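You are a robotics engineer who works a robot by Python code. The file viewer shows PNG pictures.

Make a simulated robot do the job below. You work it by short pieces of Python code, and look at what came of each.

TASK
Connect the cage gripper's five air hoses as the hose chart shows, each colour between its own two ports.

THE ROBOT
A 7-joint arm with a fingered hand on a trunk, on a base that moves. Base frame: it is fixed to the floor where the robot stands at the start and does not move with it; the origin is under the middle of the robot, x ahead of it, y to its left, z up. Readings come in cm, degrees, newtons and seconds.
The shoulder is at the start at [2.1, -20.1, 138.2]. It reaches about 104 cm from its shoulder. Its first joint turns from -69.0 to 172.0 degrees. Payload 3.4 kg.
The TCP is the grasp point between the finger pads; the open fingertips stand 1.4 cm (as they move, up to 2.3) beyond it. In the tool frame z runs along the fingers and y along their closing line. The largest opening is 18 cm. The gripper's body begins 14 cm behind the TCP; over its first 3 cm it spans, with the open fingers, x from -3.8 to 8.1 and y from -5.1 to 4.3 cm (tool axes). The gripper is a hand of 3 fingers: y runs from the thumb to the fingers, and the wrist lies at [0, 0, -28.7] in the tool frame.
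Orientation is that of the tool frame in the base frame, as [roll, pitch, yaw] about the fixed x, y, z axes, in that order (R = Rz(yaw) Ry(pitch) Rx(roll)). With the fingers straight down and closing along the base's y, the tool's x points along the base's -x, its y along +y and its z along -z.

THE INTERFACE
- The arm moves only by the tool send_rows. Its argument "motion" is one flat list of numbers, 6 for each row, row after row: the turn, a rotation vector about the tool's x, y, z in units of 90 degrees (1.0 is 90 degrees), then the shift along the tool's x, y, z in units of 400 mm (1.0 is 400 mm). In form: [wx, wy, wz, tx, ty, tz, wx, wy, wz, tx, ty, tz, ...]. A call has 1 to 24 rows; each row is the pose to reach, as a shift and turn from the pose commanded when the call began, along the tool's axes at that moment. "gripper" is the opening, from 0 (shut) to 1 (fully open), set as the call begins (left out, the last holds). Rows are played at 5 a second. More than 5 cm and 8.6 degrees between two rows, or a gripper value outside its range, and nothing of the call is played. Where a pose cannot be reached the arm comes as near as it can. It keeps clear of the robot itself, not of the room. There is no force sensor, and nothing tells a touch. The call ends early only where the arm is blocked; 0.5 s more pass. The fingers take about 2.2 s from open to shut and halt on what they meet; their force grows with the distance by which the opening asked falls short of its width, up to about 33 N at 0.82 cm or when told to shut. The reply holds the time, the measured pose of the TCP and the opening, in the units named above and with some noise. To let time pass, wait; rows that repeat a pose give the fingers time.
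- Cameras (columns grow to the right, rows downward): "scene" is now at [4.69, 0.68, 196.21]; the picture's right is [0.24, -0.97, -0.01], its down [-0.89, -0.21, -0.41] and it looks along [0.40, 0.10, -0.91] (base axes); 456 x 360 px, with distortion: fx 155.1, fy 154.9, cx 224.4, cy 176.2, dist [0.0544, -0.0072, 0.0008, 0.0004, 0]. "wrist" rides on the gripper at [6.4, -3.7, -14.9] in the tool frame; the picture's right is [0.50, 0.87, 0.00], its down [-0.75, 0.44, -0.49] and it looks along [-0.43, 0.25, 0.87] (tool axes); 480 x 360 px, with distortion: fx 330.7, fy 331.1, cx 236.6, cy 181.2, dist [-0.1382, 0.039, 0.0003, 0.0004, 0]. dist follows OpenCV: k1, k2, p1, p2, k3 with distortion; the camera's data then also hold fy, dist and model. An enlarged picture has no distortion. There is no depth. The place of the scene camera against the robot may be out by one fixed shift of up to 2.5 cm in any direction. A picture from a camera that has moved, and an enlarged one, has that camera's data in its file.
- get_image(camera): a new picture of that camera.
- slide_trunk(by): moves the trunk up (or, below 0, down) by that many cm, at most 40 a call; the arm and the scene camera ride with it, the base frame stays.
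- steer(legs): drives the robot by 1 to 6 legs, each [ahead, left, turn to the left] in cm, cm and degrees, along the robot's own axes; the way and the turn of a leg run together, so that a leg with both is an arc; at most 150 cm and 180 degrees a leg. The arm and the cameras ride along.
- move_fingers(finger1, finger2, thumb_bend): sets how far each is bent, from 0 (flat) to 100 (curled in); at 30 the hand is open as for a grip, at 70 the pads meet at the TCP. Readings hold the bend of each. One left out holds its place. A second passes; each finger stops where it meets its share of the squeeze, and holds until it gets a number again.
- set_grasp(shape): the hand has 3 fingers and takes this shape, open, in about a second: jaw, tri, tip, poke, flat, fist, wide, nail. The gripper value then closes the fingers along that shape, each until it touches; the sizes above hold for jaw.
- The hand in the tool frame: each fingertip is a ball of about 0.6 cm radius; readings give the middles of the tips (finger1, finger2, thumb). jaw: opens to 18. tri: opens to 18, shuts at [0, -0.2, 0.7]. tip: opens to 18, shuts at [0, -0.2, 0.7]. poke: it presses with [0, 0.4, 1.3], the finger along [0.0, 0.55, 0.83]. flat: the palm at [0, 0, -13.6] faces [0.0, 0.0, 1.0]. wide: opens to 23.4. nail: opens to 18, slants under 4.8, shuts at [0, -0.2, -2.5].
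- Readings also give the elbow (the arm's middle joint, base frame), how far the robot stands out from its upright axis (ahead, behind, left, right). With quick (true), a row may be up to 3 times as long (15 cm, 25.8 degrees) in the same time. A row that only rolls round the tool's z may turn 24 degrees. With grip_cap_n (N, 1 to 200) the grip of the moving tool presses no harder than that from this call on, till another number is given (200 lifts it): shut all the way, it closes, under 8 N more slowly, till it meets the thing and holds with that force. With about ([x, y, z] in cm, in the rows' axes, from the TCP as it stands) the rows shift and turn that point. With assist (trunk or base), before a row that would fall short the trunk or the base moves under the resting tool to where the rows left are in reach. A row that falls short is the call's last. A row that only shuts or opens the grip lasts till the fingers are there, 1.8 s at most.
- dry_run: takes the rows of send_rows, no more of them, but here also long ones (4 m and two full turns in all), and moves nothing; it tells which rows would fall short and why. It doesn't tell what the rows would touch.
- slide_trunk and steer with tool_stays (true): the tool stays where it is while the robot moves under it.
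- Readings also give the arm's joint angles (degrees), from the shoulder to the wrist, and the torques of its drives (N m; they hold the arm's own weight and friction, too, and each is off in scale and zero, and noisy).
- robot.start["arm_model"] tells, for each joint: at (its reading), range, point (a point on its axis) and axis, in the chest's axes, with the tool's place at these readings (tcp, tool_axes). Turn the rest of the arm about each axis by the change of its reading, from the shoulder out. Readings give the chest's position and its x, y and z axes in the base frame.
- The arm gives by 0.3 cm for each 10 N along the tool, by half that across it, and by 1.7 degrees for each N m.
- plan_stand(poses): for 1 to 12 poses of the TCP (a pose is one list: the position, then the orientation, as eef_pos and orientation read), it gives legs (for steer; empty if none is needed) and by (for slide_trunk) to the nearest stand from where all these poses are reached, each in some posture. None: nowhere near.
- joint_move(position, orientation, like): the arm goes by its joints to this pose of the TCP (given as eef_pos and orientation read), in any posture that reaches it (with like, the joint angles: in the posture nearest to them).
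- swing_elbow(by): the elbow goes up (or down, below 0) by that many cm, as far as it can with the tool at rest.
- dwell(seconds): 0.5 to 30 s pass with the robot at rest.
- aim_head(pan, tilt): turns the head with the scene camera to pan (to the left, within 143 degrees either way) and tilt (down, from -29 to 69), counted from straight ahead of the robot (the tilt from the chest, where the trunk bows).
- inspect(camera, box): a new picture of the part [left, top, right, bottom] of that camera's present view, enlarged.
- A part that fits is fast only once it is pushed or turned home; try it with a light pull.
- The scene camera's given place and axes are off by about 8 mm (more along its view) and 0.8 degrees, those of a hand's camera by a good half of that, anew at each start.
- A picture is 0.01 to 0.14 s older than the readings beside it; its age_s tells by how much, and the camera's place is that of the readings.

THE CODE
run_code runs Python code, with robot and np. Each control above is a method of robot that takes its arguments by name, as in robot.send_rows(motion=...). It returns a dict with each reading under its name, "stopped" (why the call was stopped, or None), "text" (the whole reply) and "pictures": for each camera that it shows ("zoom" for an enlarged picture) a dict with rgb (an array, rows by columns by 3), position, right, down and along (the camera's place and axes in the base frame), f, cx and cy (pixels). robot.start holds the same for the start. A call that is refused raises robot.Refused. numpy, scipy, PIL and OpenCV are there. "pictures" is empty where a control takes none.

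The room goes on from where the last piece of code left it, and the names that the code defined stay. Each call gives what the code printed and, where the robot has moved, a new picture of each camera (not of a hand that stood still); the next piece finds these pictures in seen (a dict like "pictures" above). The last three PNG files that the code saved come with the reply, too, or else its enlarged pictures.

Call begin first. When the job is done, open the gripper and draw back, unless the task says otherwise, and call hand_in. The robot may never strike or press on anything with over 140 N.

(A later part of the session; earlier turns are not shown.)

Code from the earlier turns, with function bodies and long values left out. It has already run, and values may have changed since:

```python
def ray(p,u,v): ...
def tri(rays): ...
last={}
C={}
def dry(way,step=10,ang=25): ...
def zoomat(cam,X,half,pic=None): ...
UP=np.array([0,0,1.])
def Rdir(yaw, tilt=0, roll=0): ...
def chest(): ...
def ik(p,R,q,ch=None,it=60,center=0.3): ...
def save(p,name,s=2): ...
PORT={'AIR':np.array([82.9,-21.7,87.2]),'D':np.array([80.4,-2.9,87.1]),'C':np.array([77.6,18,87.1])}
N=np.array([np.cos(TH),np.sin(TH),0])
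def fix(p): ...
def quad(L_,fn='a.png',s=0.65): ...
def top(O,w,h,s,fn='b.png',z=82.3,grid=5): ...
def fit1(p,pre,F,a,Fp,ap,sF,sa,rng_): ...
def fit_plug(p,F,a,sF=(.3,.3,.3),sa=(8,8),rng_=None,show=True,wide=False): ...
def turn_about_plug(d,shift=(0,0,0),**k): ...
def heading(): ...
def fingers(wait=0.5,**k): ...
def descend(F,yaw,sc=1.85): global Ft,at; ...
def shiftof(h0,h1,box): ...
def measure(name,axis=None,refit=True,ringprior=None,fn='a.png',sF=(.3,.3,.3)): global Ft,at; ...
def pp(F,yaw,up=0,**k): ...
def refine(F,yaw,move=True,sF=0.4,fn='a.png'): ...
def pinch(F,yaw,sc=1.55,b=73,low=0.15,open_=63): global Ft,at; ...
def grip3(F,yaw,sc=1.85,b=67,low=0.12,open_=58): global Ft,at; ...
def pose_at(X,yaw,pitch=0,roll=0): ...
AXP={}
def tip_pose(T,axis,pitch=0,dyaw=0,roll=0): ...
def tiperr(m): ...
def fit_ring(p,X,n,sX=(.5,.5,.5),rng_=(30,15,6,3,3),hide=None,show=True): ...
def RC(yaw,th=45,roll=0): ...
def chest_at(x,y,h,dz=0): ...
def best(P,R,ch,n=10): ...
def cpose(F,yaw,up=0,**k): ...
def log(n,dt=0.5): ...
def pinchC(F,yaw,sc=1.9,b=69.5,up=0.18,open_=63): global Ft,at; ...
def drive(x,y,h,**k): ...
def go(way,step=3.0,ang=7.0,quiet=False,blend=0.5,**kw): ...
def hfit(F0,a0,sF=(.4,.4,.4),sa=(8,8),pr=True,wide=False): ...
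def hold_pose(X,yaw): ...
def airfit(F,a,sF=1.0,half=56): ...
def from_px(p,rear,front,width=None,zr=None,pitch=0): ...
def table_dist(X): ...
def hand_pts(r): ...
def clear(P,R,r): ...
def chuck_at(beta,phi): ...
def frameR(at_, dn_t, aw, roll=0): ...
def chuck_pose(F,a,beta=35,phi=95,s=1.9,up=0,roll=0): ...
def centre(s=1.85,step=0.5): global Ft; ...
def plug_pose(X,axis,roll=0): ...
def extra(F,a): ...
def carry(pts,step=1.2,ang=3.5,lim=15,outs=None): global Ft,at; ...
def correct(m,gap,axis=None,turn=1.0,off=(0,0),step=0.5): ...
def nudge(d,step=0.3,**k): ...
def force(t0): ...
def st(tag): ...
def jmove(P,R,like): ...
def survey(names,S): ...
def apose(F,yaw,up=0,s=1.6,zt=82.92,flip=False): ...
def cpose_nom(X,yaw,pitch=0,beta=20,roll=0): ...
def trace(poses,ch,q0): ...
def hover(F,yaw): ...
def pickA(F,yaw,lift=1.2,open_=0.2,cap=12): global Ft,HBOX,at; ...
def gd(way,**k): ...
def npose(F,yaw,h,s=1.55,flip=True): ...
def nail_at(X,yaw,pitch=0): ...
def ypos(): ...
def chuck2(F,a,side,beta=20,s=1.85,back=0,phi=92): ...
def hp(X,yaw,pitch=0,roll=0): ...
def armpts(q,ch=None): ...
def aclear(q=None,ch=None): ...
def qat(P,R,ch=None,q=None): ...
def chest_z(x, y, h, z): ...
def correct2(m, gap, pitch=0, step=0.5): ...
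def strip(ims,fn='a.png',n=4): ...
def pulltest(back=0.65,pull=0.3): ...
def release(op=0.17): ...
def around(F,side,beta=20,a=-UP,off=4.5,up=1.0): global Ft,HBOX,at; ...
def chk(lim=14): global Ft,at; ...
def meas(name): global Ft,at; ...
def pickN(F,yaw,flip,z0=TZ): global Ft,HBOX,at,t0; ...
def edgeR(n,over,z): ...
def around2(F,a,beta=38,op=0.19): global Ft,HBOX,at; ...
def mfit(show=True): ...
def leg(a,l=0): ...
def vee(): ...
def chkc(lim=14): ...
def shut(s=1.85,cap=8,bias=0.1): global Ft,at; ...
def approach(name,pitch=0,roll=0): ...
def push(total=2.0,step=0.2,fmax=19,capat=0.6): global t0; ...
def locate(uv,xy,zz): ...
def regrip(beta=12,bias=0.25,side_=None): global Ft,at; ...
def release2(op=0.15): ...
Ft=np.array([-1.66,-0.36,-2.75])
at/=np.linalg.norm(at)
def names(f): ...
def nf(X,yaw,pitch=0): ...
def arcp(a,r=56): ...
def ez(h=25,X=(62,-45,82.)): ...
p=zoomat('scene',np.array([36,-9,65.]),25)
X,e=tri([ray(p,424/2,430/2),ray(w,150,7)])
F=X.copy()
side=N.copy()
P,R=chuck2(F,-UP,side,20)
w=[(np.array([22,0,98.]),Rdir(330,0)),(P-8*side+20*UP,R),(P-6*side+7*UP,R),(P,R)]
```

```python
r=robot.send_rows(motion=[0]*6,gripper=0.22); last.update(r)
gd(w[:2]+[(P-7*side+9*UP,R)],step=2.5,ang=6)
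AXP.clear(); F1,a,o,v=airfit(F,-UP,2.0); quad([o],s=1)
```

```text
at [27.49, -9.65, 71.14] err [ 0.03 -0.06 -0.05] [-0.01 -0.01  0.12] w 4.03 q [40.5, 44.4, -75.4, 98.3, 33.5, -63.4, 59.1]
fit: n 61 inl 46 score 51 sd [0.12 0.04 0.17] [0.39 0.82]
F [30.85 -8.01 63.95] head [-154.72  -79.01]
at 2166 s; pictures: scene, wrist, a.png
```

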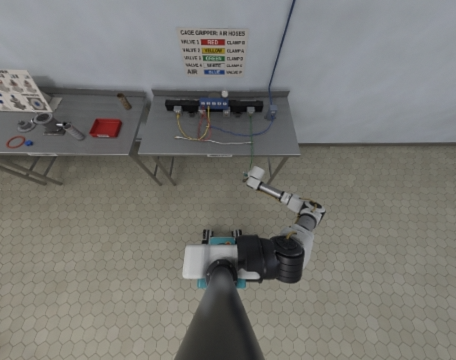

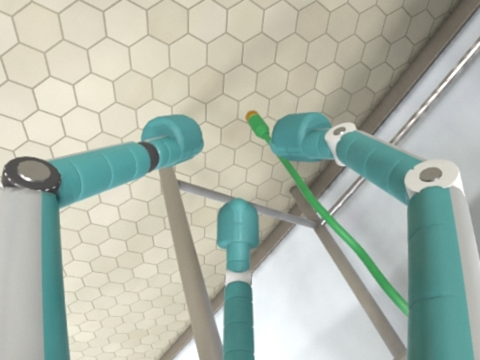

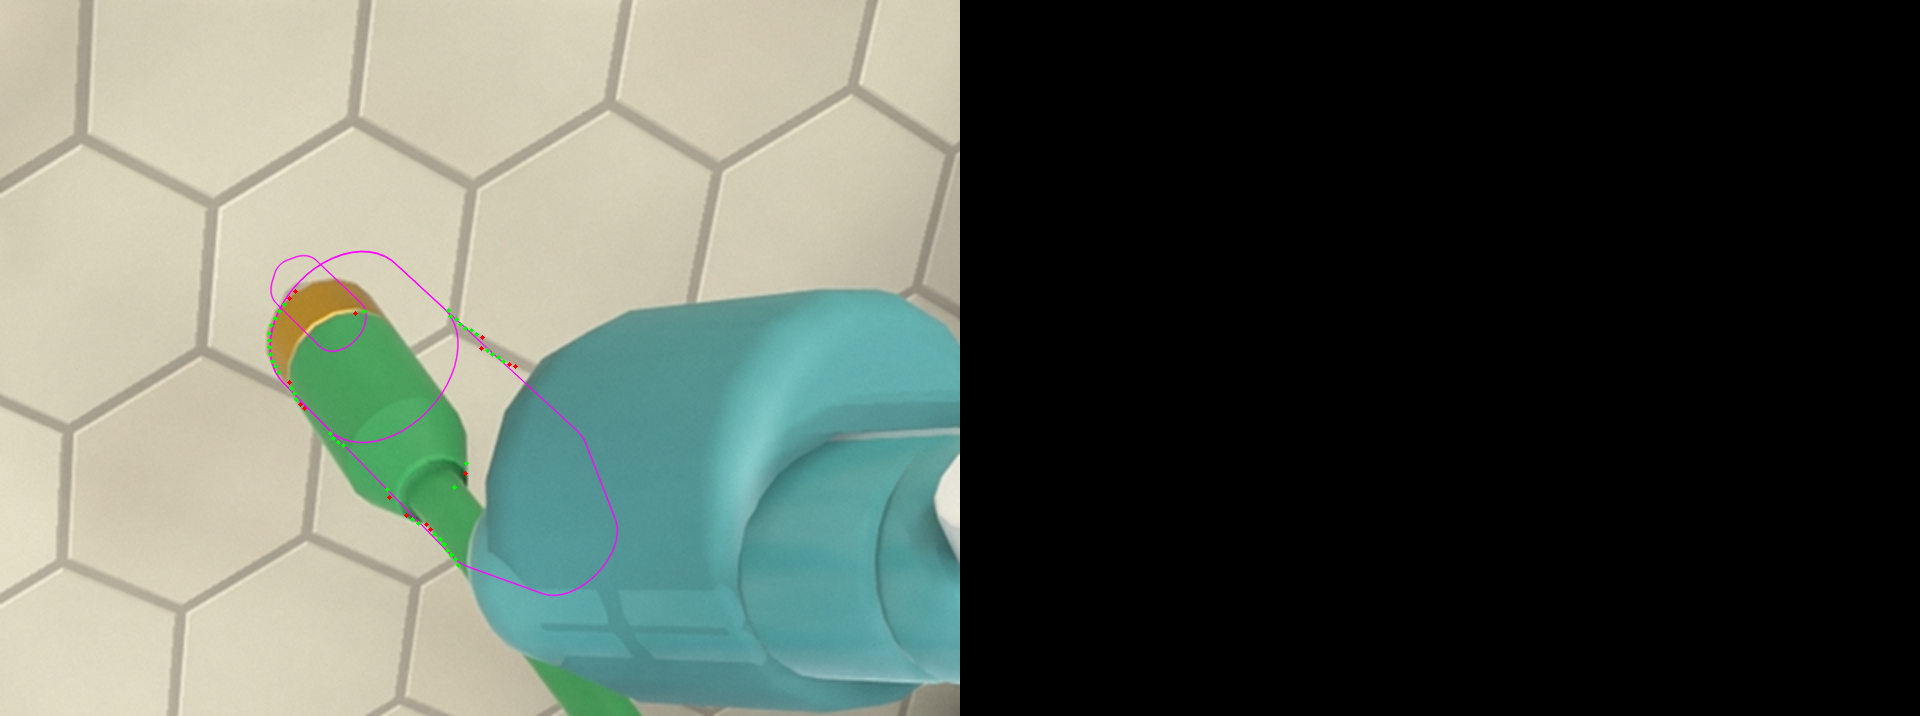

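```python
X1,e=tri([ray(p,424/2,430/2),ray(v,328/2,338/2)]); print(X1,e)
wv=fix(robot.get_image(camera='wrist')['pictures']['wrist'])
AXP.clear(); F1,a,o,v=airfit(X1,-UP,0.8); quad([o],s=1)
```

```text
[34.89 -8.77 58.38] [0.5397979516244537, 0.5397979516244437]
fit: n 202 inl 189 score 226 sd [0.06 0.02 0.09] [0.16 0.36]
F [35.8  -9.59 56.48] head [ 14.27 -89.78]
at 2167 s; pictures: scene, wrist, a.png
```

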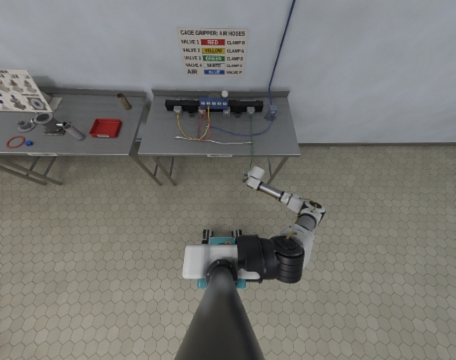

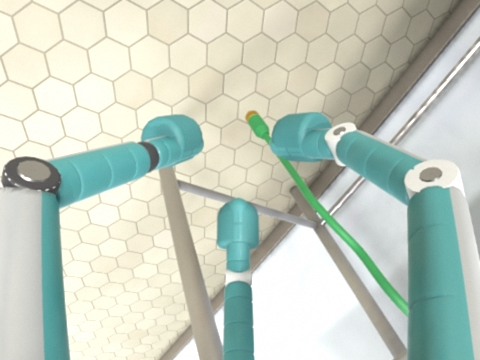

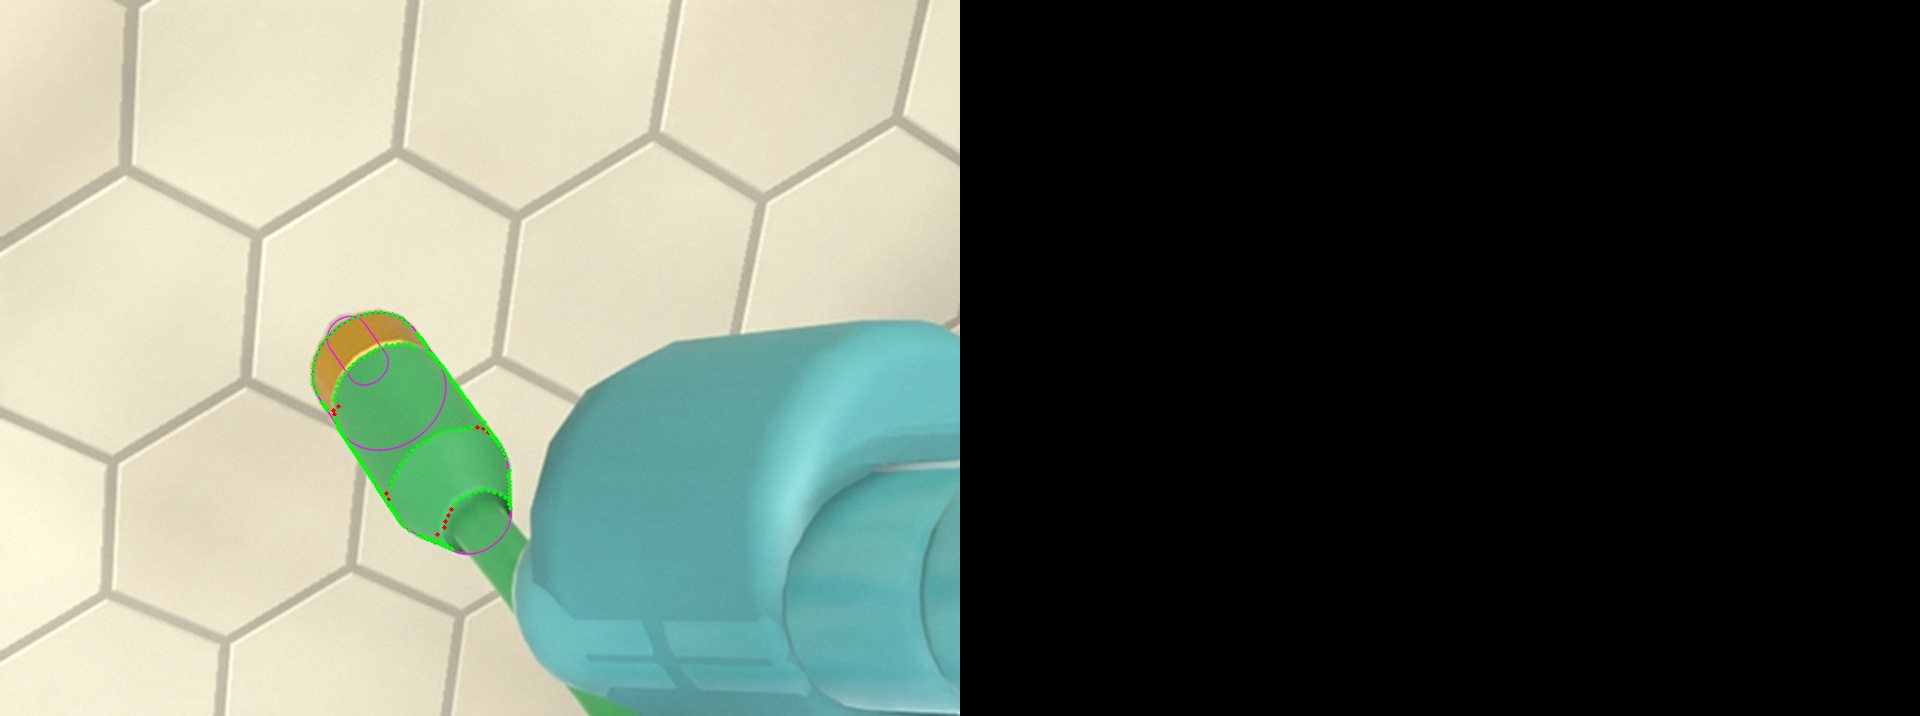

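```python
F=F1; side=N.copy()
outs=around(F,side,beta=19); quad(outs[-4:])
```

```text
clear 8.2 9.7
fit: n 180 inl 164 score 194 sd [0.03 0.01 0.04] [0.13 0.26]
F [35.68 -9.57 56.76] head [-15.97 -89.04]
  score 221 Ft [0.02 0.53 3.12] at [-0.01 -0.31  0.95] head [-31.79 -88.59] | s [2.56 2.48 1.28] left [ 2.13 -2.2  -0.7 ] up [-0.41  0.4  -3.72] tips [ 2.21  1.29  0.69 -2.2   1.31  0.75  0.   -2.68  0.74]
[0.04 1.1  0.61]
  score 216 Ft [-0.05 -0.55  2.48] at [-0.   -0.31  0.95] head [-31.23 -88.83] | s [2.28 2.22 0.99] left [ 2.43 -1.9  -0.41] up [ 0.77  1.59 -2.53] tips [ 2.21  1.29  0.69 -2.2   1.31  0.75  0.   -2.68  0.74]
at 2174 s; pictures: scene, wrist, a.png
```

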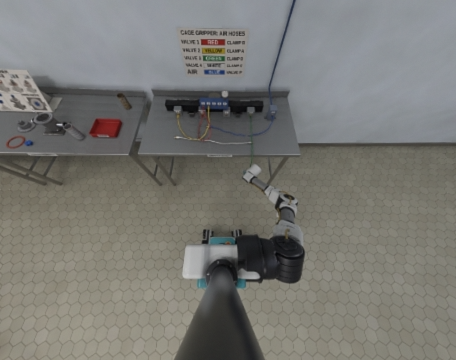

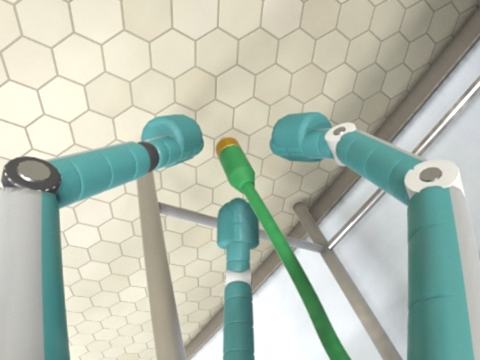

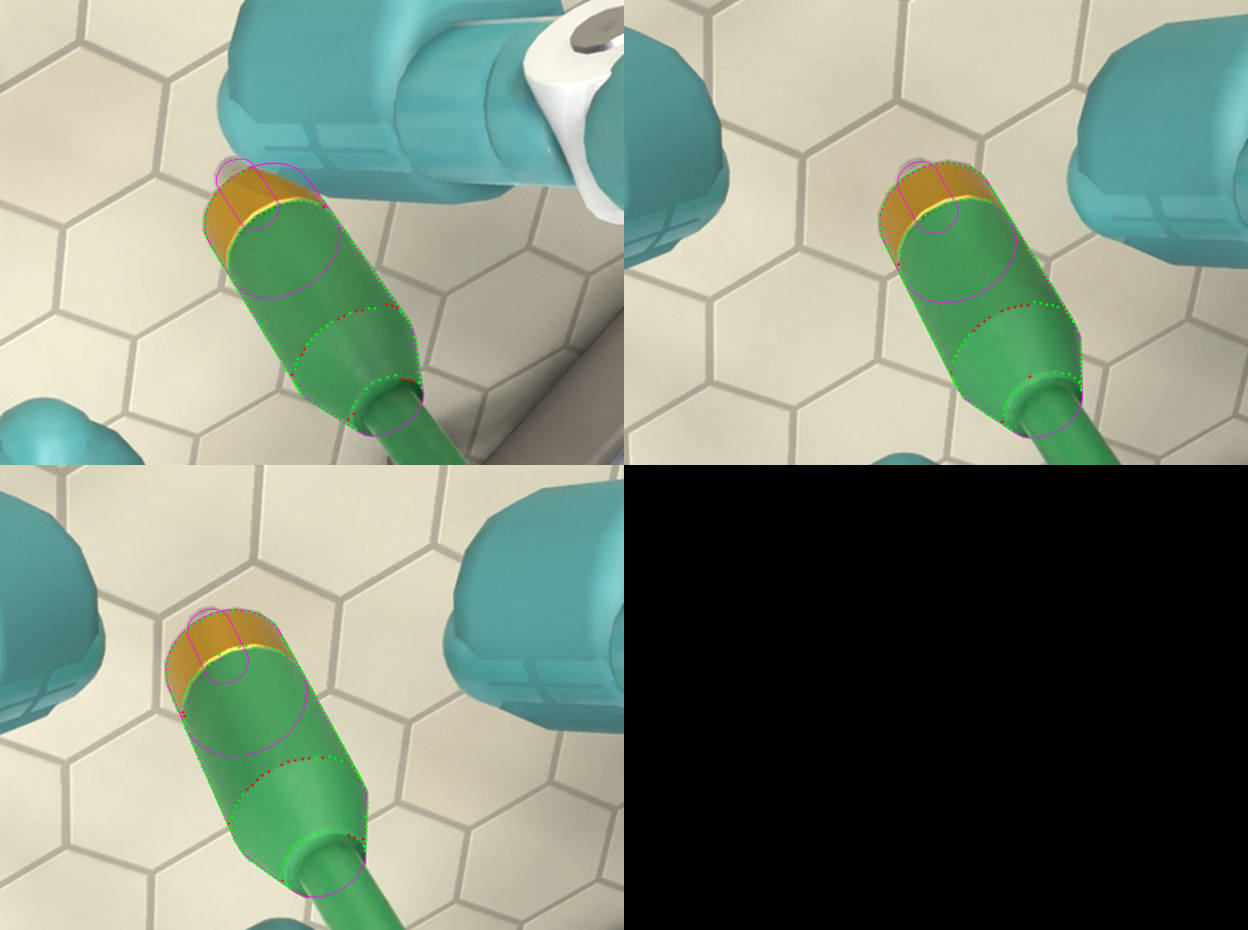

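```python
o=shut(); quad([o]); print(C['p']+C['R']@Ft,C['R']@at,last['joint angles'],last['chest position'])
```

```text
t 2178.3 [68.0, 68.0, 67.0] [[0.98, 0.47, 0.67], [-1.03, 0.64, 0.7], [0.02, -1.12, 0.56]]
   t 2180.8 [68.0, 68.0, 67.0] [[0.83, 0.63, 0.71], [-1.03, 0.64, 0.7], [0.02, -1.12, 0.56]]
score 105 [-0.07 -0.51  2.44] [-0.01 -0.32  0.95]
   V: fingers 0.54 thumb -1.17  spread 1.71 width 1.86 beta 19
[35.7  -9.7  56.97] [ 0.01 -0.02 -1.  ] [42.9, 26.4, -77.8, 58.8, 40.9, -45.6, 44.1] [-33.21, 3.97, 130.53]
at 2181 s; pictures: scene, wrist, a.png
```

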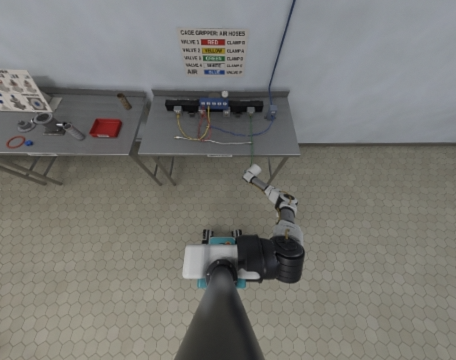

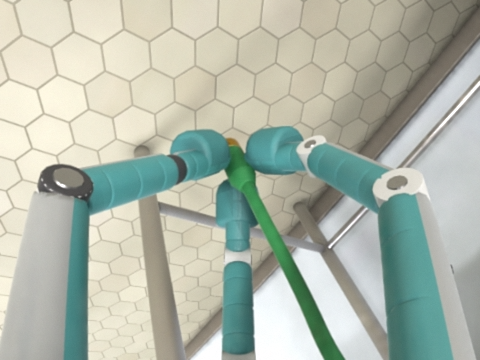

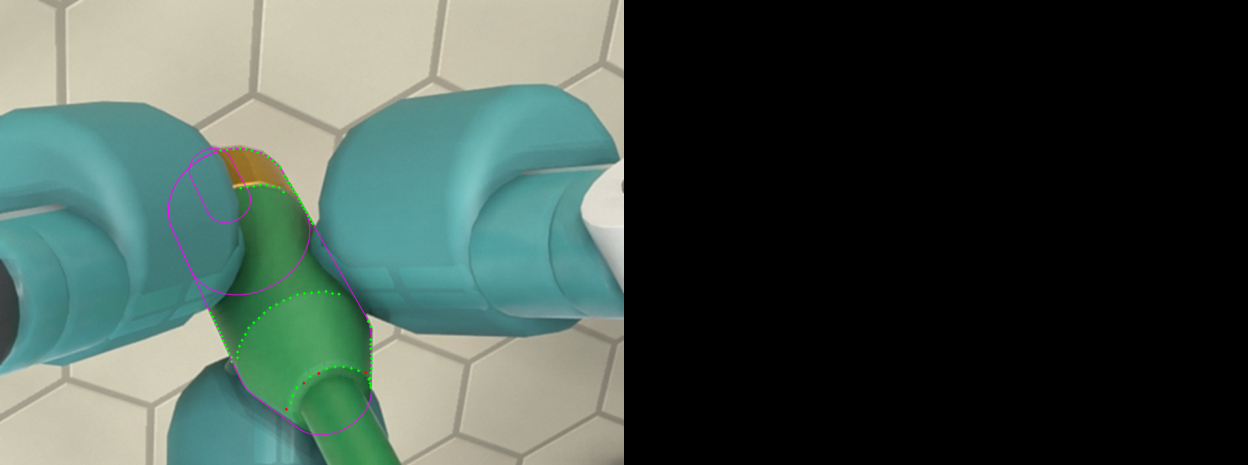

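```python
way=[hp([31,-10.3,59.5],188,-80),hp([22,-11.5,68],188,-60),hp([18,-12,82],188,-45),hp([28,-14,102],215,-42),hp([36,-18,109],250,-40),hp([43,-18,114],285,-30),hp([51,-13,118],330,-14),hp([56,-5,120],368,0)]
print(trace([(C['p'],C['R'])]+way,chest(),last['joint angles']))
print([round(float(clear(P,R,1.2)),1) for P,R in way])
print([round(float(np.linalg.norm(P+R@Ft-3.5*R@at-(PORT['D']-3.5*N))),1) for P,R in way])
print(dry(way[:4]))
```

```text
(5, [[41, 25, -73, 57, 40, -46, 40], [42, 29, -70, 65, 48, -61, 38], [53, 36, -78, 78, 71, -81, 41], [76, 38, -95, 82, 99, -93, 44], [99, 23, -110, 61, 110, -109, 9], [104, 18, -114, 55, 97, -109, -30], [106, 19, -115, 67, 79, -104, -55], [97, 34, -102, 93, 38, -91, -80], [79, 46, -85, 97, 13, -53, -102]])
[9.1, 12.2, 17.5, 23.6, 27.6, 31.7, 35.1, 36.1]
[50.8, 54.9, 55.8, 49.2, 46.8, 45.1, 42.3, 39.8]
every row is in reach
fingertips at the last pose, as now bent (base frame): [[28.9, -11.9, 103.0], [30.0, -13.5, 103.0], [28.2, -13.5, 103.9]]
at 2181 s; pictures: scene, wrist
```

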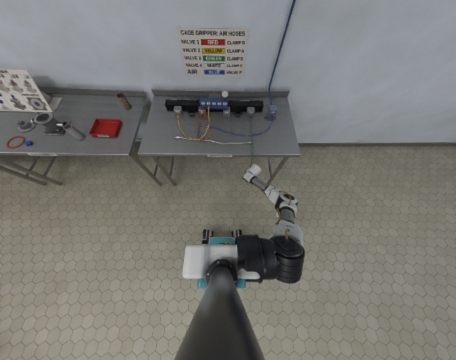

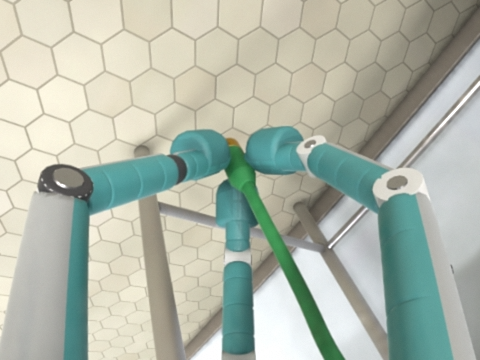

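```python
outs=[]
way[3]=hp([26,-14,99],215,-48); way[4]=hp([33,-20,107],250,-44)
gd(way[:2],step=1.2,ang=3.5); chkc()
gd([way[2]],step=1.2,ang=3.5); chkc()
gd([way[3]],step=1.2,ang=3.5); chkc()
gd([way[4]],step=1.2,ang=3.5); chkc()
quad(outs[-4:]); top([58,0],100,70,9)
```

```text
at [22.9, -11.1, 70.34] err [-0.08  0.23  0.05] [-0.15  0.07  0.05] w 1.14 q [51.6, 34.8, -75.1, 78.8, 68.5, -83.9, 42.1]
  score 97 Ft [-0.14 -0.49  2.6 ] at [-0.04 -0.31  0.95] head [-168.91  -60.35] | s [2.14 2.1  1.75] left [-1.06  0.89 -0.14] up [-0.42 -0.42  1.22] tips [ 1.02  0.51  0.73 -0.93  0.6   0.72  0.02 -1.12  0.56]
   V: fingers 0.41 thumb -1.23  spread 1.64 width 1.95 beta 18
at [19.47, -11.71, 83.83] err [-0.06  0.04 -0.13] [0.01 0.09 0.14] w 1.09 q [61.9, 36.8, -72.6, 83.0, 86.5, -105.3, 45.6]
  score 90 Ft [-0.08 -0.55  2.53] at [-0.03 -0.31  0.95] head [-170.66  -45.32] | s [2.1  2.05 1.57] left [-0.98  0.86 -0.02] up [-0.54 -0.41  1.1 ] tips [ 0.96  0.6   0.72 -0.88  0.49  0.69 -0.03 -1.11  0.69]
   refit 111 [-0.07 -0.48  2.44] [-0.03 -0.28  0.96]
   V: fingers 0.50 thumb -1.09  spread 1.59 width 1.84 beta 16
at [27.27, -13.08, 101.26] err [0.11 0.06 0.22] [ 0.07 -0.09 -0.2 ] w 1.09 q [97.0, 32.7, -101.7, 78.5, 104.6, -105.0, 18.8]
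  score 106 Ft [-0.07 -0.49  2.43] at [-0.03 -0.29  0.96] head [-143.37  -49.43] | s [1.98 2.02 1.49] left [-0.94  0.85 -0.01] up [-0.58 -0.49  1.1 ] tips [ 0.94  0.62  0.74 -0.84  0.59  0.63 -0.03 -1.11  0.69]
   V: fingers 0.54 thumb -1.10  spread 1.64 width 1.78 beta 17
at [33.54, -18.37, 108.93] err [ 0.03  0.13 -0.  ] [-0.2  -0.   -0.05] w 1.09 q [108.8, 27.3, -115.2, 72.8, 100.5, -105.4, -22.0]
  score 98 Ft [-0.05 -0.49  2.4 ] at [-0.03 -0.3   0.95] head [-108.63  -45.1 ] | s [1.94 1.99 1.45] left [-0.93  0.86  0.01] up [-0.58 -0.49  1.1 ] tips [ 0.94  0.62  0.74 -0.84  0.59  0.63 -0.03 -1.11  0.69]
   V: fingers 0.53 thumb -1.10  spread 1.64 width 1.78 beta 17
at 2197 s; pictures: scene, wrist, a.png, b.png
```

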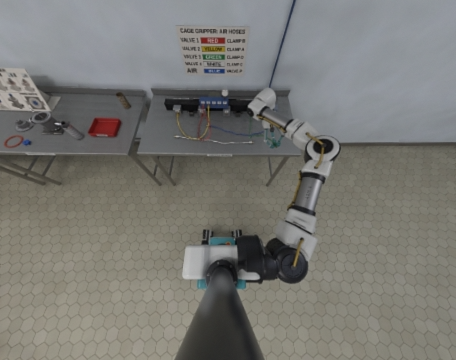

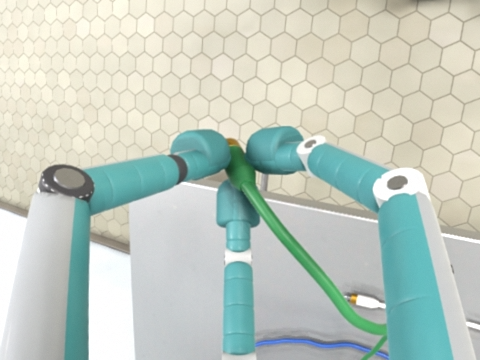

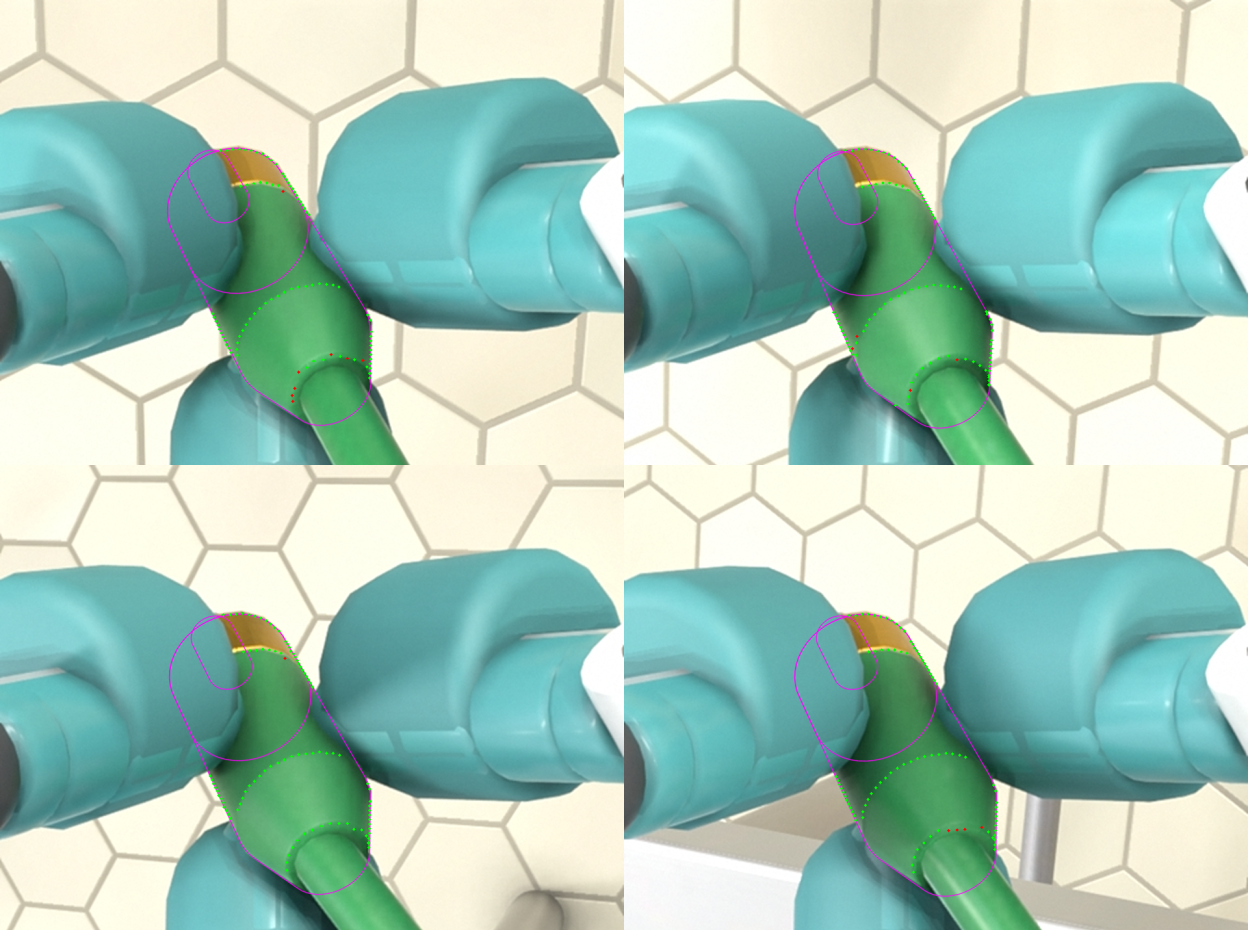

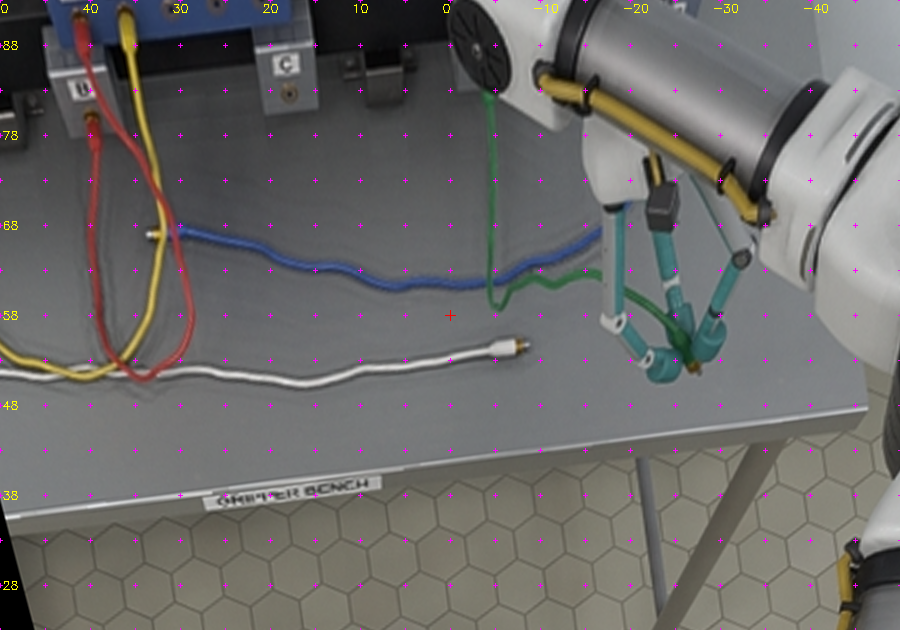

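```python
outs=[]
gd([hp([43,-18,114],285,-30)],step=1.2,ang=3.5); chkc()
gd([hp([51,-12,118],330,-14)],step=1.2,ang=3.5); chkc()
gd([hp([55,-3,120],368,0)],step=1.2,ang=3.5); chkc()
quad(outs[-4:]); top([58,10],100,70,9)
```

```text
at [42.51, -16.01, 115.36] err [ 0.    0.07 -0.07] [-0.39 -0.4   0.01] w 1.18 q [109.6, 16.5, -120.6, 66.7, 83.1, -102.7, -53.9]
  score 99 Ft [-0.05 -0.45  2.41] at [ 0.02 -0.27  0.96] head [-78.23 -31.2 ] | s [1.88 1.98 1.51] left [-1.04  0.93 -0.03] up [-0.54 -0.55  1.1 ] tips [ 0.94  0.62  0.74 -1.03  0.59  0.66 -0.01 -1.09  0.66]
   V: fingers 0.55 thumb -1.10  spread 1.64 width 1.97 beta 16
at [48.75, -10.93, 118.89] err [-0.2  -0.    0.08] [-0.07  0.05  0.07] w 1.12 q [113.9, 30.5, -124.8, 97.3, 47.0, -81.4, -67.1]
  score 103 Ft [-0.07 -0.43  2.47] at [-0.01 -0.25  0.97] head [-27.91 -15.5 ] | s [1.96 1.99 1.6 ] left [-0.99  0.99 -0.05] up [-0.49 -0.53  1.09] tips [ 0.95  0.51  0.7  -1.03  0.59  0.66 -0.02 -1.1   0.65]
   V: fingers 0.51 thumb -1.09  spread 1.61 width 1.98 beta 14
at [52.51, -3.5, 119.98] err [-0.02 -0.12 -0.21] [-0.01  0.22  0.15] w 1.23 q [105.9, 42.6, -124.0, 98.9, 6.3, -49.8, -69.9]
  score 98 Ft [-0.12 -0.39  2.52] at [-0.06 -0.22  0.97] head [10.68 -1.72] | s [2.04 2.07 1.75] left [-0.93  0.97  0.01] up [-0.59 -0.49  1.19] tips [ 0.93  0.62  0.71 -0.97  0.55  0.55 -0.03 -1.17  0.55]
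   V: fingers 0.54 thumb -1.19  spread 1.73 width 1.90 beta 13
at 2222 s; pictures: scene, wrist, a.png, b.png
```

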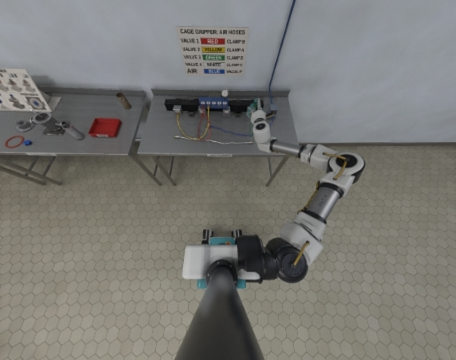

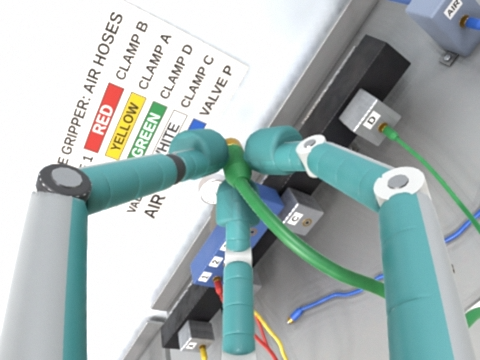

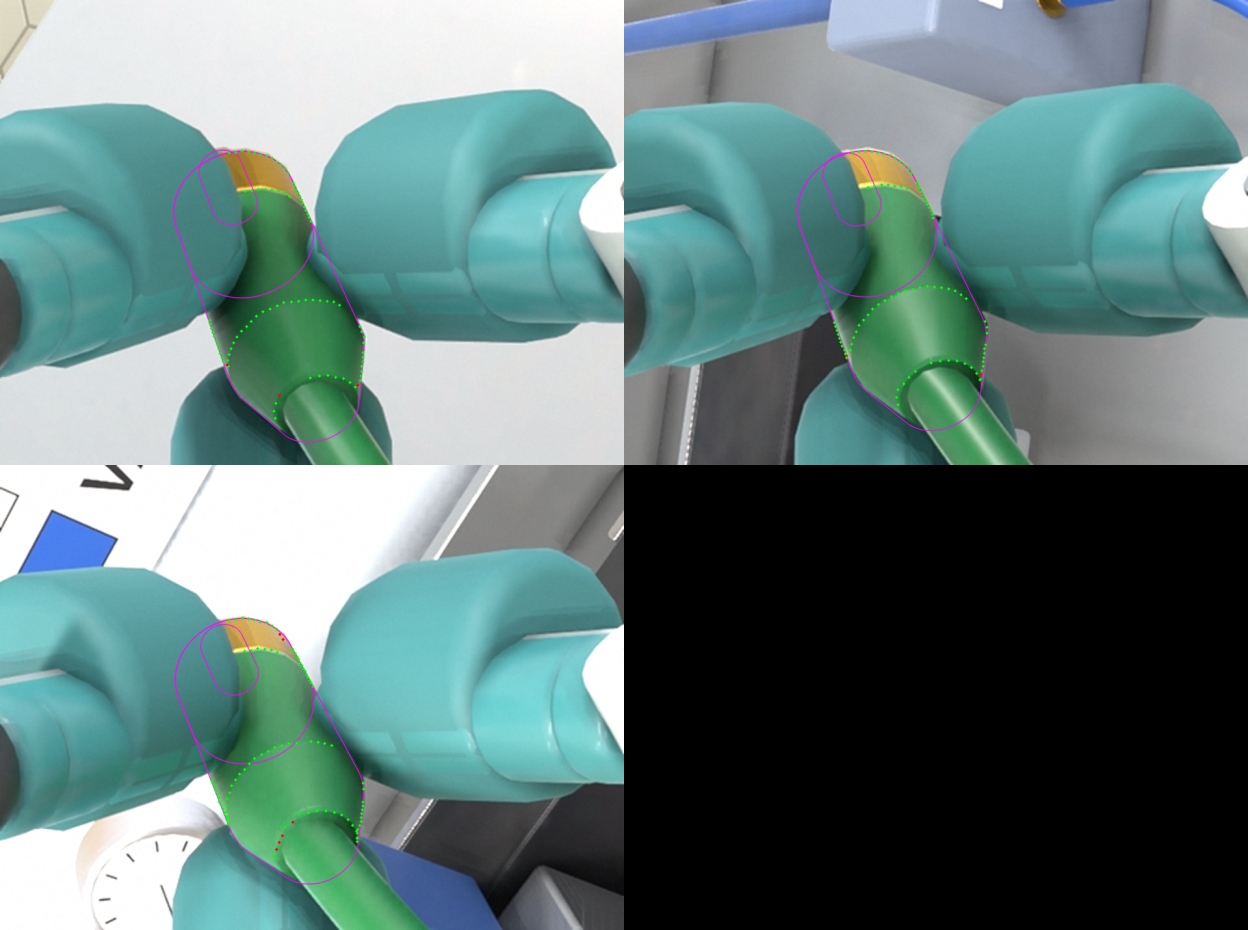

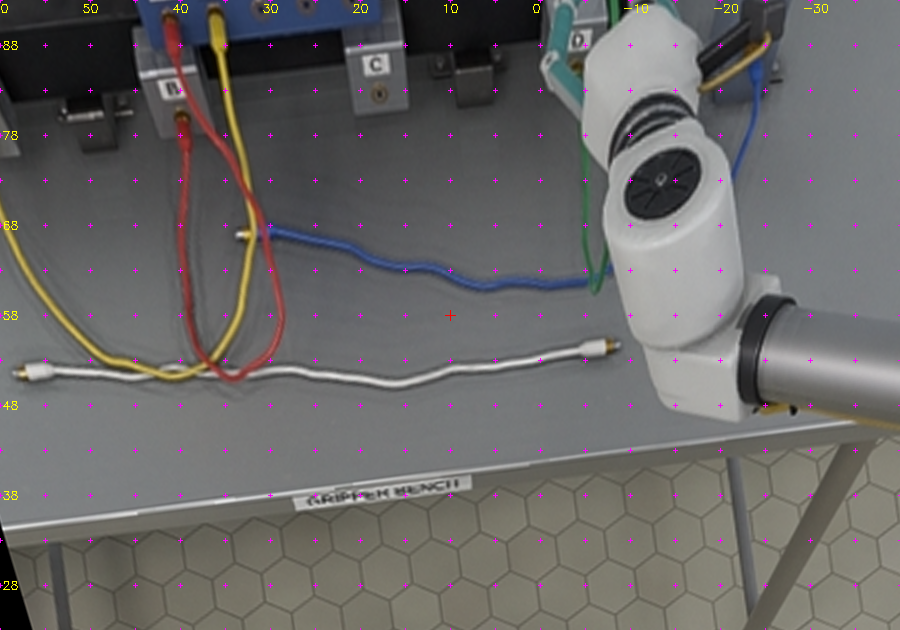

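```python
V3=PORT['3']
w3=[hp(V3-16*N+[0,-3,12],8.2,0,-30),hp(V3-7*N+[0,0,1],8.2,0,-30),hp(V3,8.2,0,-30)]
for st_ in [(-20,45,8,130),(-14,48,8,130),(-10,52,8,130),(-10,60,8,130),(-14,55,8,130)]:
    ch=chest_z(*st_)
    q0=ik(w3[0][0],w3[0][1],np.array([60,70,-90,100,-50,-35,-50.]),ch)[0]
    t=trace(w3,ch,q0); print(st_,t,aclear(np.array(t[1][-1],float),ch))
```

```text
(-20, 45, 8, 130) (36, [[51, 63, -79, 108, -25, -55, -106], [48, 44, -77, 77, -37, -44, -97], [52, 34, -75, 57, -42, -34, -93]]) 5.7
(-14, 48, 8, 130) (27, [[43, 72, -74, 117, -30, -56, -103], [41, 52, -74, 89, -39, -48, -97], [46, 44, -73, 73, -41, -40, -95]]) 5.8
(-10, 52, 8, 130) (23, [[35, 81, -71, 121, -35, -54, -96], [35, 59, -69, 96, -43, -48, -94], [40, 51, -69, 81, -43, -41, -94]]) 5.8
(-10, 60, 8, 130) (30, [[31, 90, -69, 114, -44, -44, -80], [30, 66, -64, 91, -50, -39, -84], [36, 57, -63, 77, -51, -32, -85]]) 6.3
(-14, 55, 8, 130) (31, [[38, 80, -71, 113, -35, -47, -93], [38, 58, -69, 87, -44, -41, -91], [43, 49, -68, 71, -47, -33, -89]]) 6.0
at 2222 s; pictures: none, as the robot has not moved
```

```python
outs=[]
drive(-20,27,8,tool_stays=True); chkc()
gd([hp([55,-3,116],8.2,0,-15)],step=1.2,ang=3)
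drive(-15,52,8); chkc()
print(C['p']+C['R']@Ft, last['joint angles'])
gd([hp(V3-14*N+[0,-2,10],8.2,0,-30)],step=1.2,ang=3); chkc()
quad(outs[-4:]); top([58,10],100,70,9)
```

```text
base [-19.71, 26.95, 7.9] None tcp [52.62, -3.57, 120.12]
  score 106 Ft [ 0.05 -0.37  2.58] at [-0.02 -0.21  0.98] head [ 8.45 -2.3 ] | s [2.12 2.01 1.81] left [-0.89  0.88  0.12] up [-0.56 -0.57  1.2 ] tips [ 0.98  0.63  0.65 -0.79  0.62  0.72 -0.03 -1.16  0.56]
   V: fingers 0.57 thumb -1.20  spread 1.77 width 1.77 beta 12
at [52.37, -3.06, 116.29] err [-0.04  0.17  0.14] [ 0.02  0.09 -0.22] w 1.23 q [106.5, 82.2, -128.8, 120.6, -16.1, -43.2, -87.3]
base [-15.66, 52.18, 8.4] None tcp [56.85, 22.78, 116.57]
  score 97 Ft [-0.12 -0.41  2.69] at [-0.04 -0.25  0.97] head [10.03  2.07] | s [2.15 2.1  1.83] left [-1.07  0.86  0.3 ] up [-0.03 -0.65  1.13] tips [ 0.99  0.43  0.73 -1.04  0.52  0.72 -0.03 -1.08  0.63]
   V: fingers 0.36 thumb -1.17  spread 1.53 width 2.03 beta 15
[ 59.5   23.07 116.37] [106.5, 82.3, -128.7, 120.4, -16.1, -42.9, -87.2]
at [59.12, 23.06, 105.7] err [ 0.17 -0.31 -0.21] [0.18 0.1  0.1 ] w 1.23 q [83.5, 72.0, -119.4, 110.1, -27.7, -53.1, -88.6]
  score 104 Ft [ 0.06 -0.38  2.44] at [ 0.01 -0.22  0.98] head [ 4.73 -0.51] | s [1.92 1.9  1.69] left [-1.09  0.5   0.54] up [-0.19 -1.03  0.87] tips [ 0.88  0.74  0.72 -0.91  0.65  0.73  0.02 -1.01  0.57]
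   V: fingers 0.67 thumb -1.02  spread 1.70 width 1.79 beta 13
at 2256 s; pictures: scene, wrist, a.png, b.png
```

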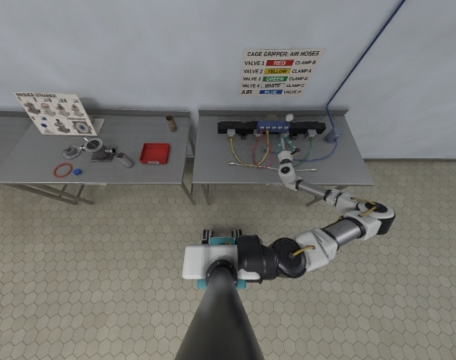

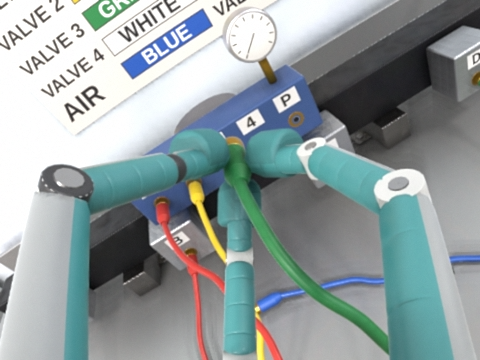

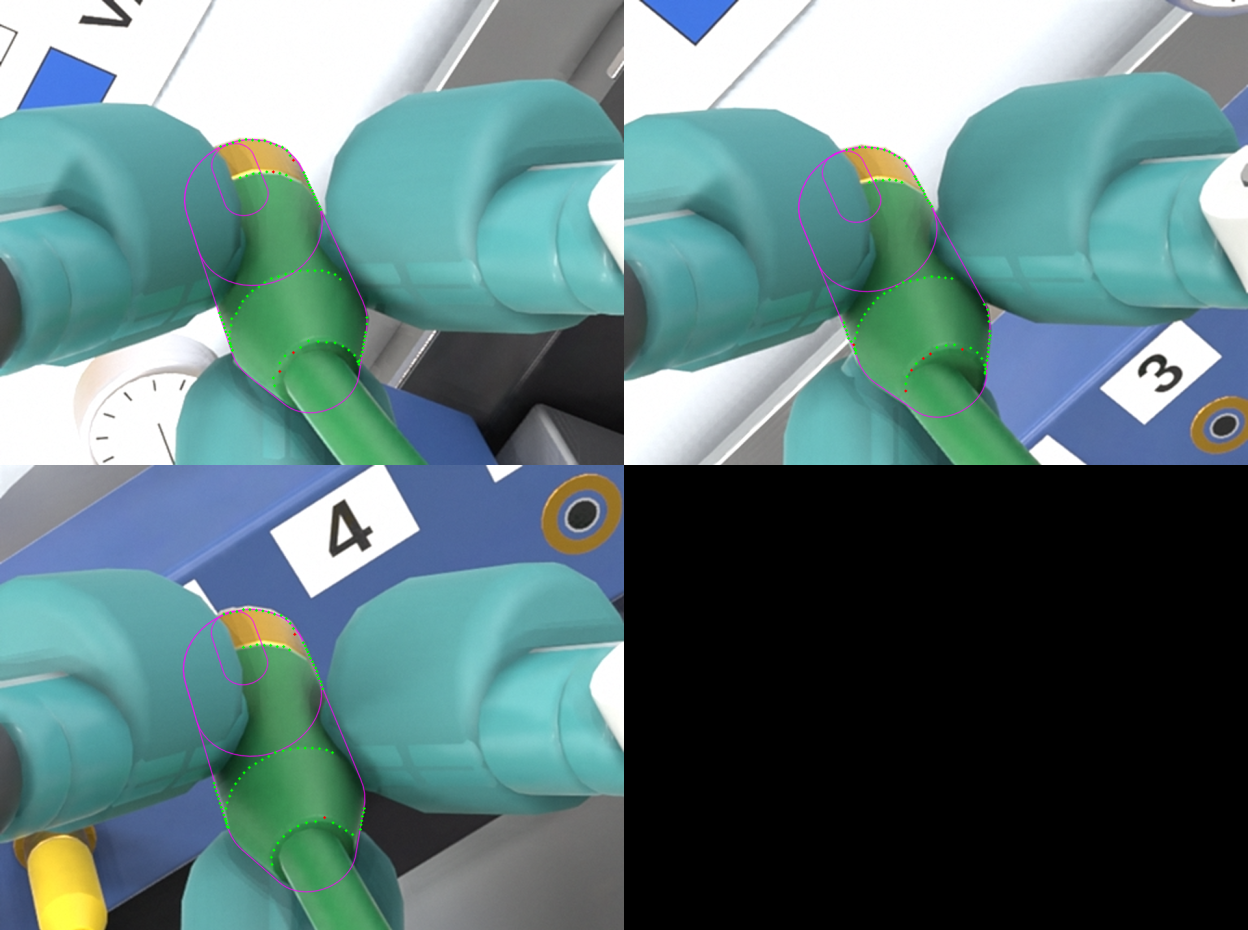

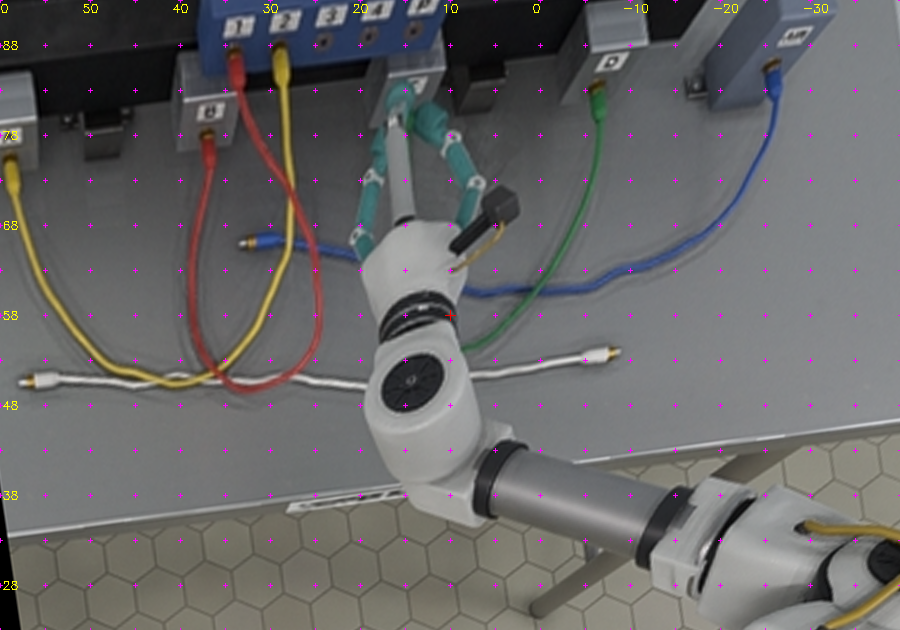

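```python
outs=[]
m=approach('3',0,-30)
```

```text
arm clear 10.0
  score 87 Ft [ 0.07 -0.38  2.58] at [ 0.03 -0.11  0.99] head [ 3.73 -6.7 ] | s [1.9  2.09 1.71] left [-1.08  0.43  0.5 ] up [-0.21 -1.01  0.92] tips [ 0.83  0.56  0.75 -0.88  0.5   0.61  0.05 -1.23  0.77]
   refit 91 [ 0.02 -0.41  2.62] [ 0.02 -0.13  0.99]
   V: fingers 0.69 thumb -1.05  spread 1.73 width 1.71 beta 7
fit: n 76 inl 71 score 86 sd [0.02 0.01 0.05] [0.26 0.18]
  plug moved in hand [ 0.04  0.03 -0.03] [0.45 0.93 0.1 ] tips [[0.83, 0.56, 0.75], [-0.88, 0.5, 0.61], [0.05, -1.23, 0.77]]
ring: n 144 inl 144 med 0.26 sd [0.01 0.01 0.04]
  port - collar (ahead,left,up): ring [ 6.76 -0.04 -0.95]  by map [ 6.74  0.1  -0.68]  plug dir (left,up) deg [-4.68 -6.61]  port seen at [75.55 27.49 95.39]
fit: n 80 inl 72 score 89 sd [0.02 0.01 0.06] [0.21 0.19]
  plug moved in hand [-0.06 -0.02  0.05] [-0.53 -0.63 -0.06] tips [[0.72, 0.53, 0.57], [-0.88, 0.5, 0.61], [0.05, -1.23, 0.77]]
ring: n 144 inl 144 med 0.26 sd [0.01 0.01 0.03]
  port - collar (ahead,left,up): ring [ 5.03 -0.04 -0.06]  by map [ 4.93 -0.02  0.16]  plug dir (left,up) deg [1.12 0.19]  port seen at [75.6  27.61 95.43]
fit: n 77 inl 73 score 88 sd [0.02 0.01 0.06] [0.21 0.19]
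  plug moved in hand [ 0.02 -0.   -0.04] [-0.06  0.06  0.01] tips [[0.77, 0.5, 0.63], [-0.88, 0.5, 0.61], [0.05, -1.23, 0.77]]
ring: n 142 inl 142 med 0.26 sd [0.01 0.01 0.03]
  port - collar (ahead,left,up): ring [ 3.74 -0.02 -0.08]  by map [3.73 0.08 0.16]  plug dir (left,up) deg [ 0.02 -0.07]  port seen at [75.53 27.52 95.42]
[ 2.82 -0.02 -0.08] 7.3 [71.3, 53.7, -115.5, 74.0, -51.4, -42.6, -58.5]
at 2264 s; pictures: scene, wrist, a.png
```

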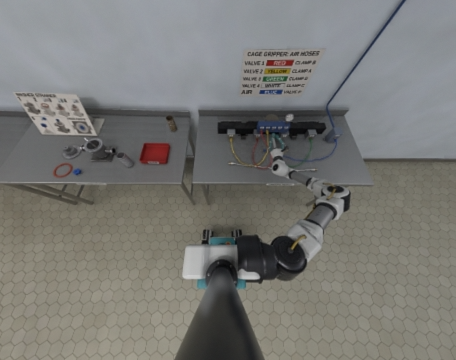

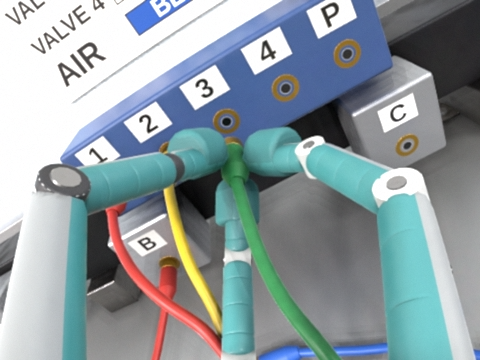

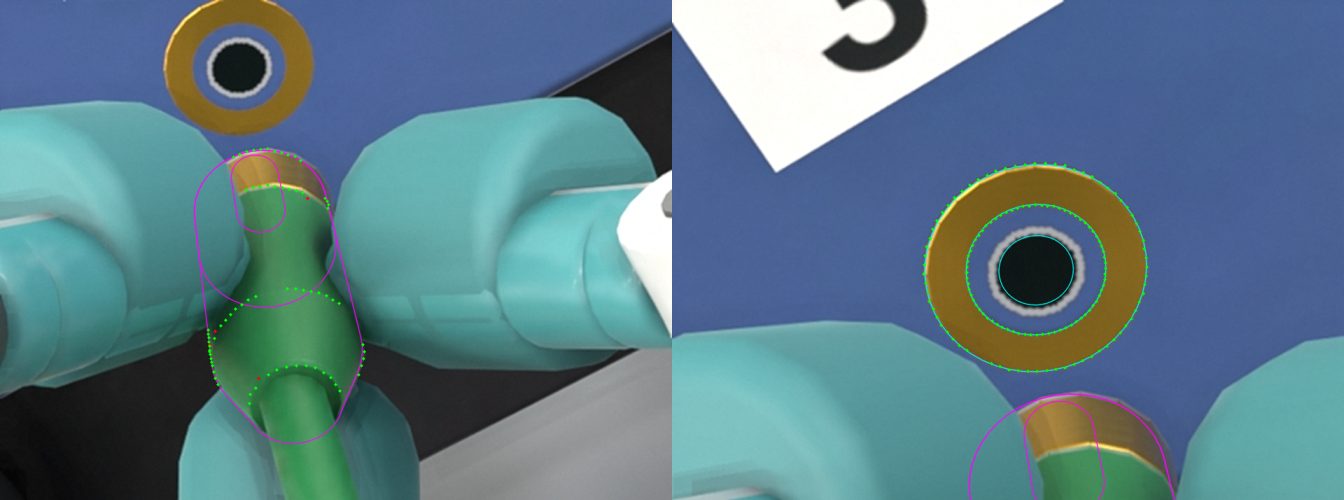

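```python
correct2(m,1.4,0)
s,ims=push(2.0); strip(ims)
```

```text
0.20 [ 1.  -0.1 -0.1] lag [0.06 0.05 0.02] [ 0.8  0.5  0.6 -0.9  0.5  0.6  0.  -1.2  0.8]
0.40 [ 2.9 -0.3 -0.5] lag [ 0.03 -0.06  0.14] [ 0.8  0.5  0.6 -0.9  0.5  0.6  0.  -1.2  0.8]
0.60 [ 3.7 -0.8 -0.9] lag [ 0.   -0.06  0.02] [ 0.9  0.5  0.5 -0.8  0.6  0.6  0.  -1.2  0.6]
0.80 [ 4.9 -0.6 -0.9] lag [-0.22  0.08  0.14] [ 0.8  0.6  0.6 -0.8  0.6  0.6 -0.  -1.1  0.6]
1.00 [ 7.2 -0.3 -1.2] lag [-0.38  0.16  0.03] [ 0.8  0.6  0.6 -0.8  0.6  0.6 -0.1 -1.2  0.6]
1.20 [ 9.5 -0.5 -1.3] lag [-0.55  0.1   0.05] [ 0.8  0.6  0.6 -0.8  0.6  0.6 -0.1 -1.2  0.6]
1.40 [12.8 -0.3 -1.6] lag [-0.59  0.07  0.  ] [ 0.8  0.6  0.6 -0.8  0.6  0.6 -0.1 -1.2  0.6]
1.60 [11.6 -0.1 -1.7] lag [-0.37  0.17  0.06] [ 0.8  0.6  0.6 -0.9  0.6  0.6 -0.1 -1.2  0.6]
1.80 [11.2 -0.2 -1.3] lag [-0.44  0.04  0.06] [ 0.8  0.6  0.6 -0.9  0.6  0.6 -0.1 -1.2  0.6]
2.00 [14.8  0.1 -2.8] lag [-0.6   0.04  0.05] [ 0.8  0.6  0.6 -0.7  0.5  0.6 -0.1 -1.2  0.6]
at 2278 s; pictures: scene, wrist, a.png
```

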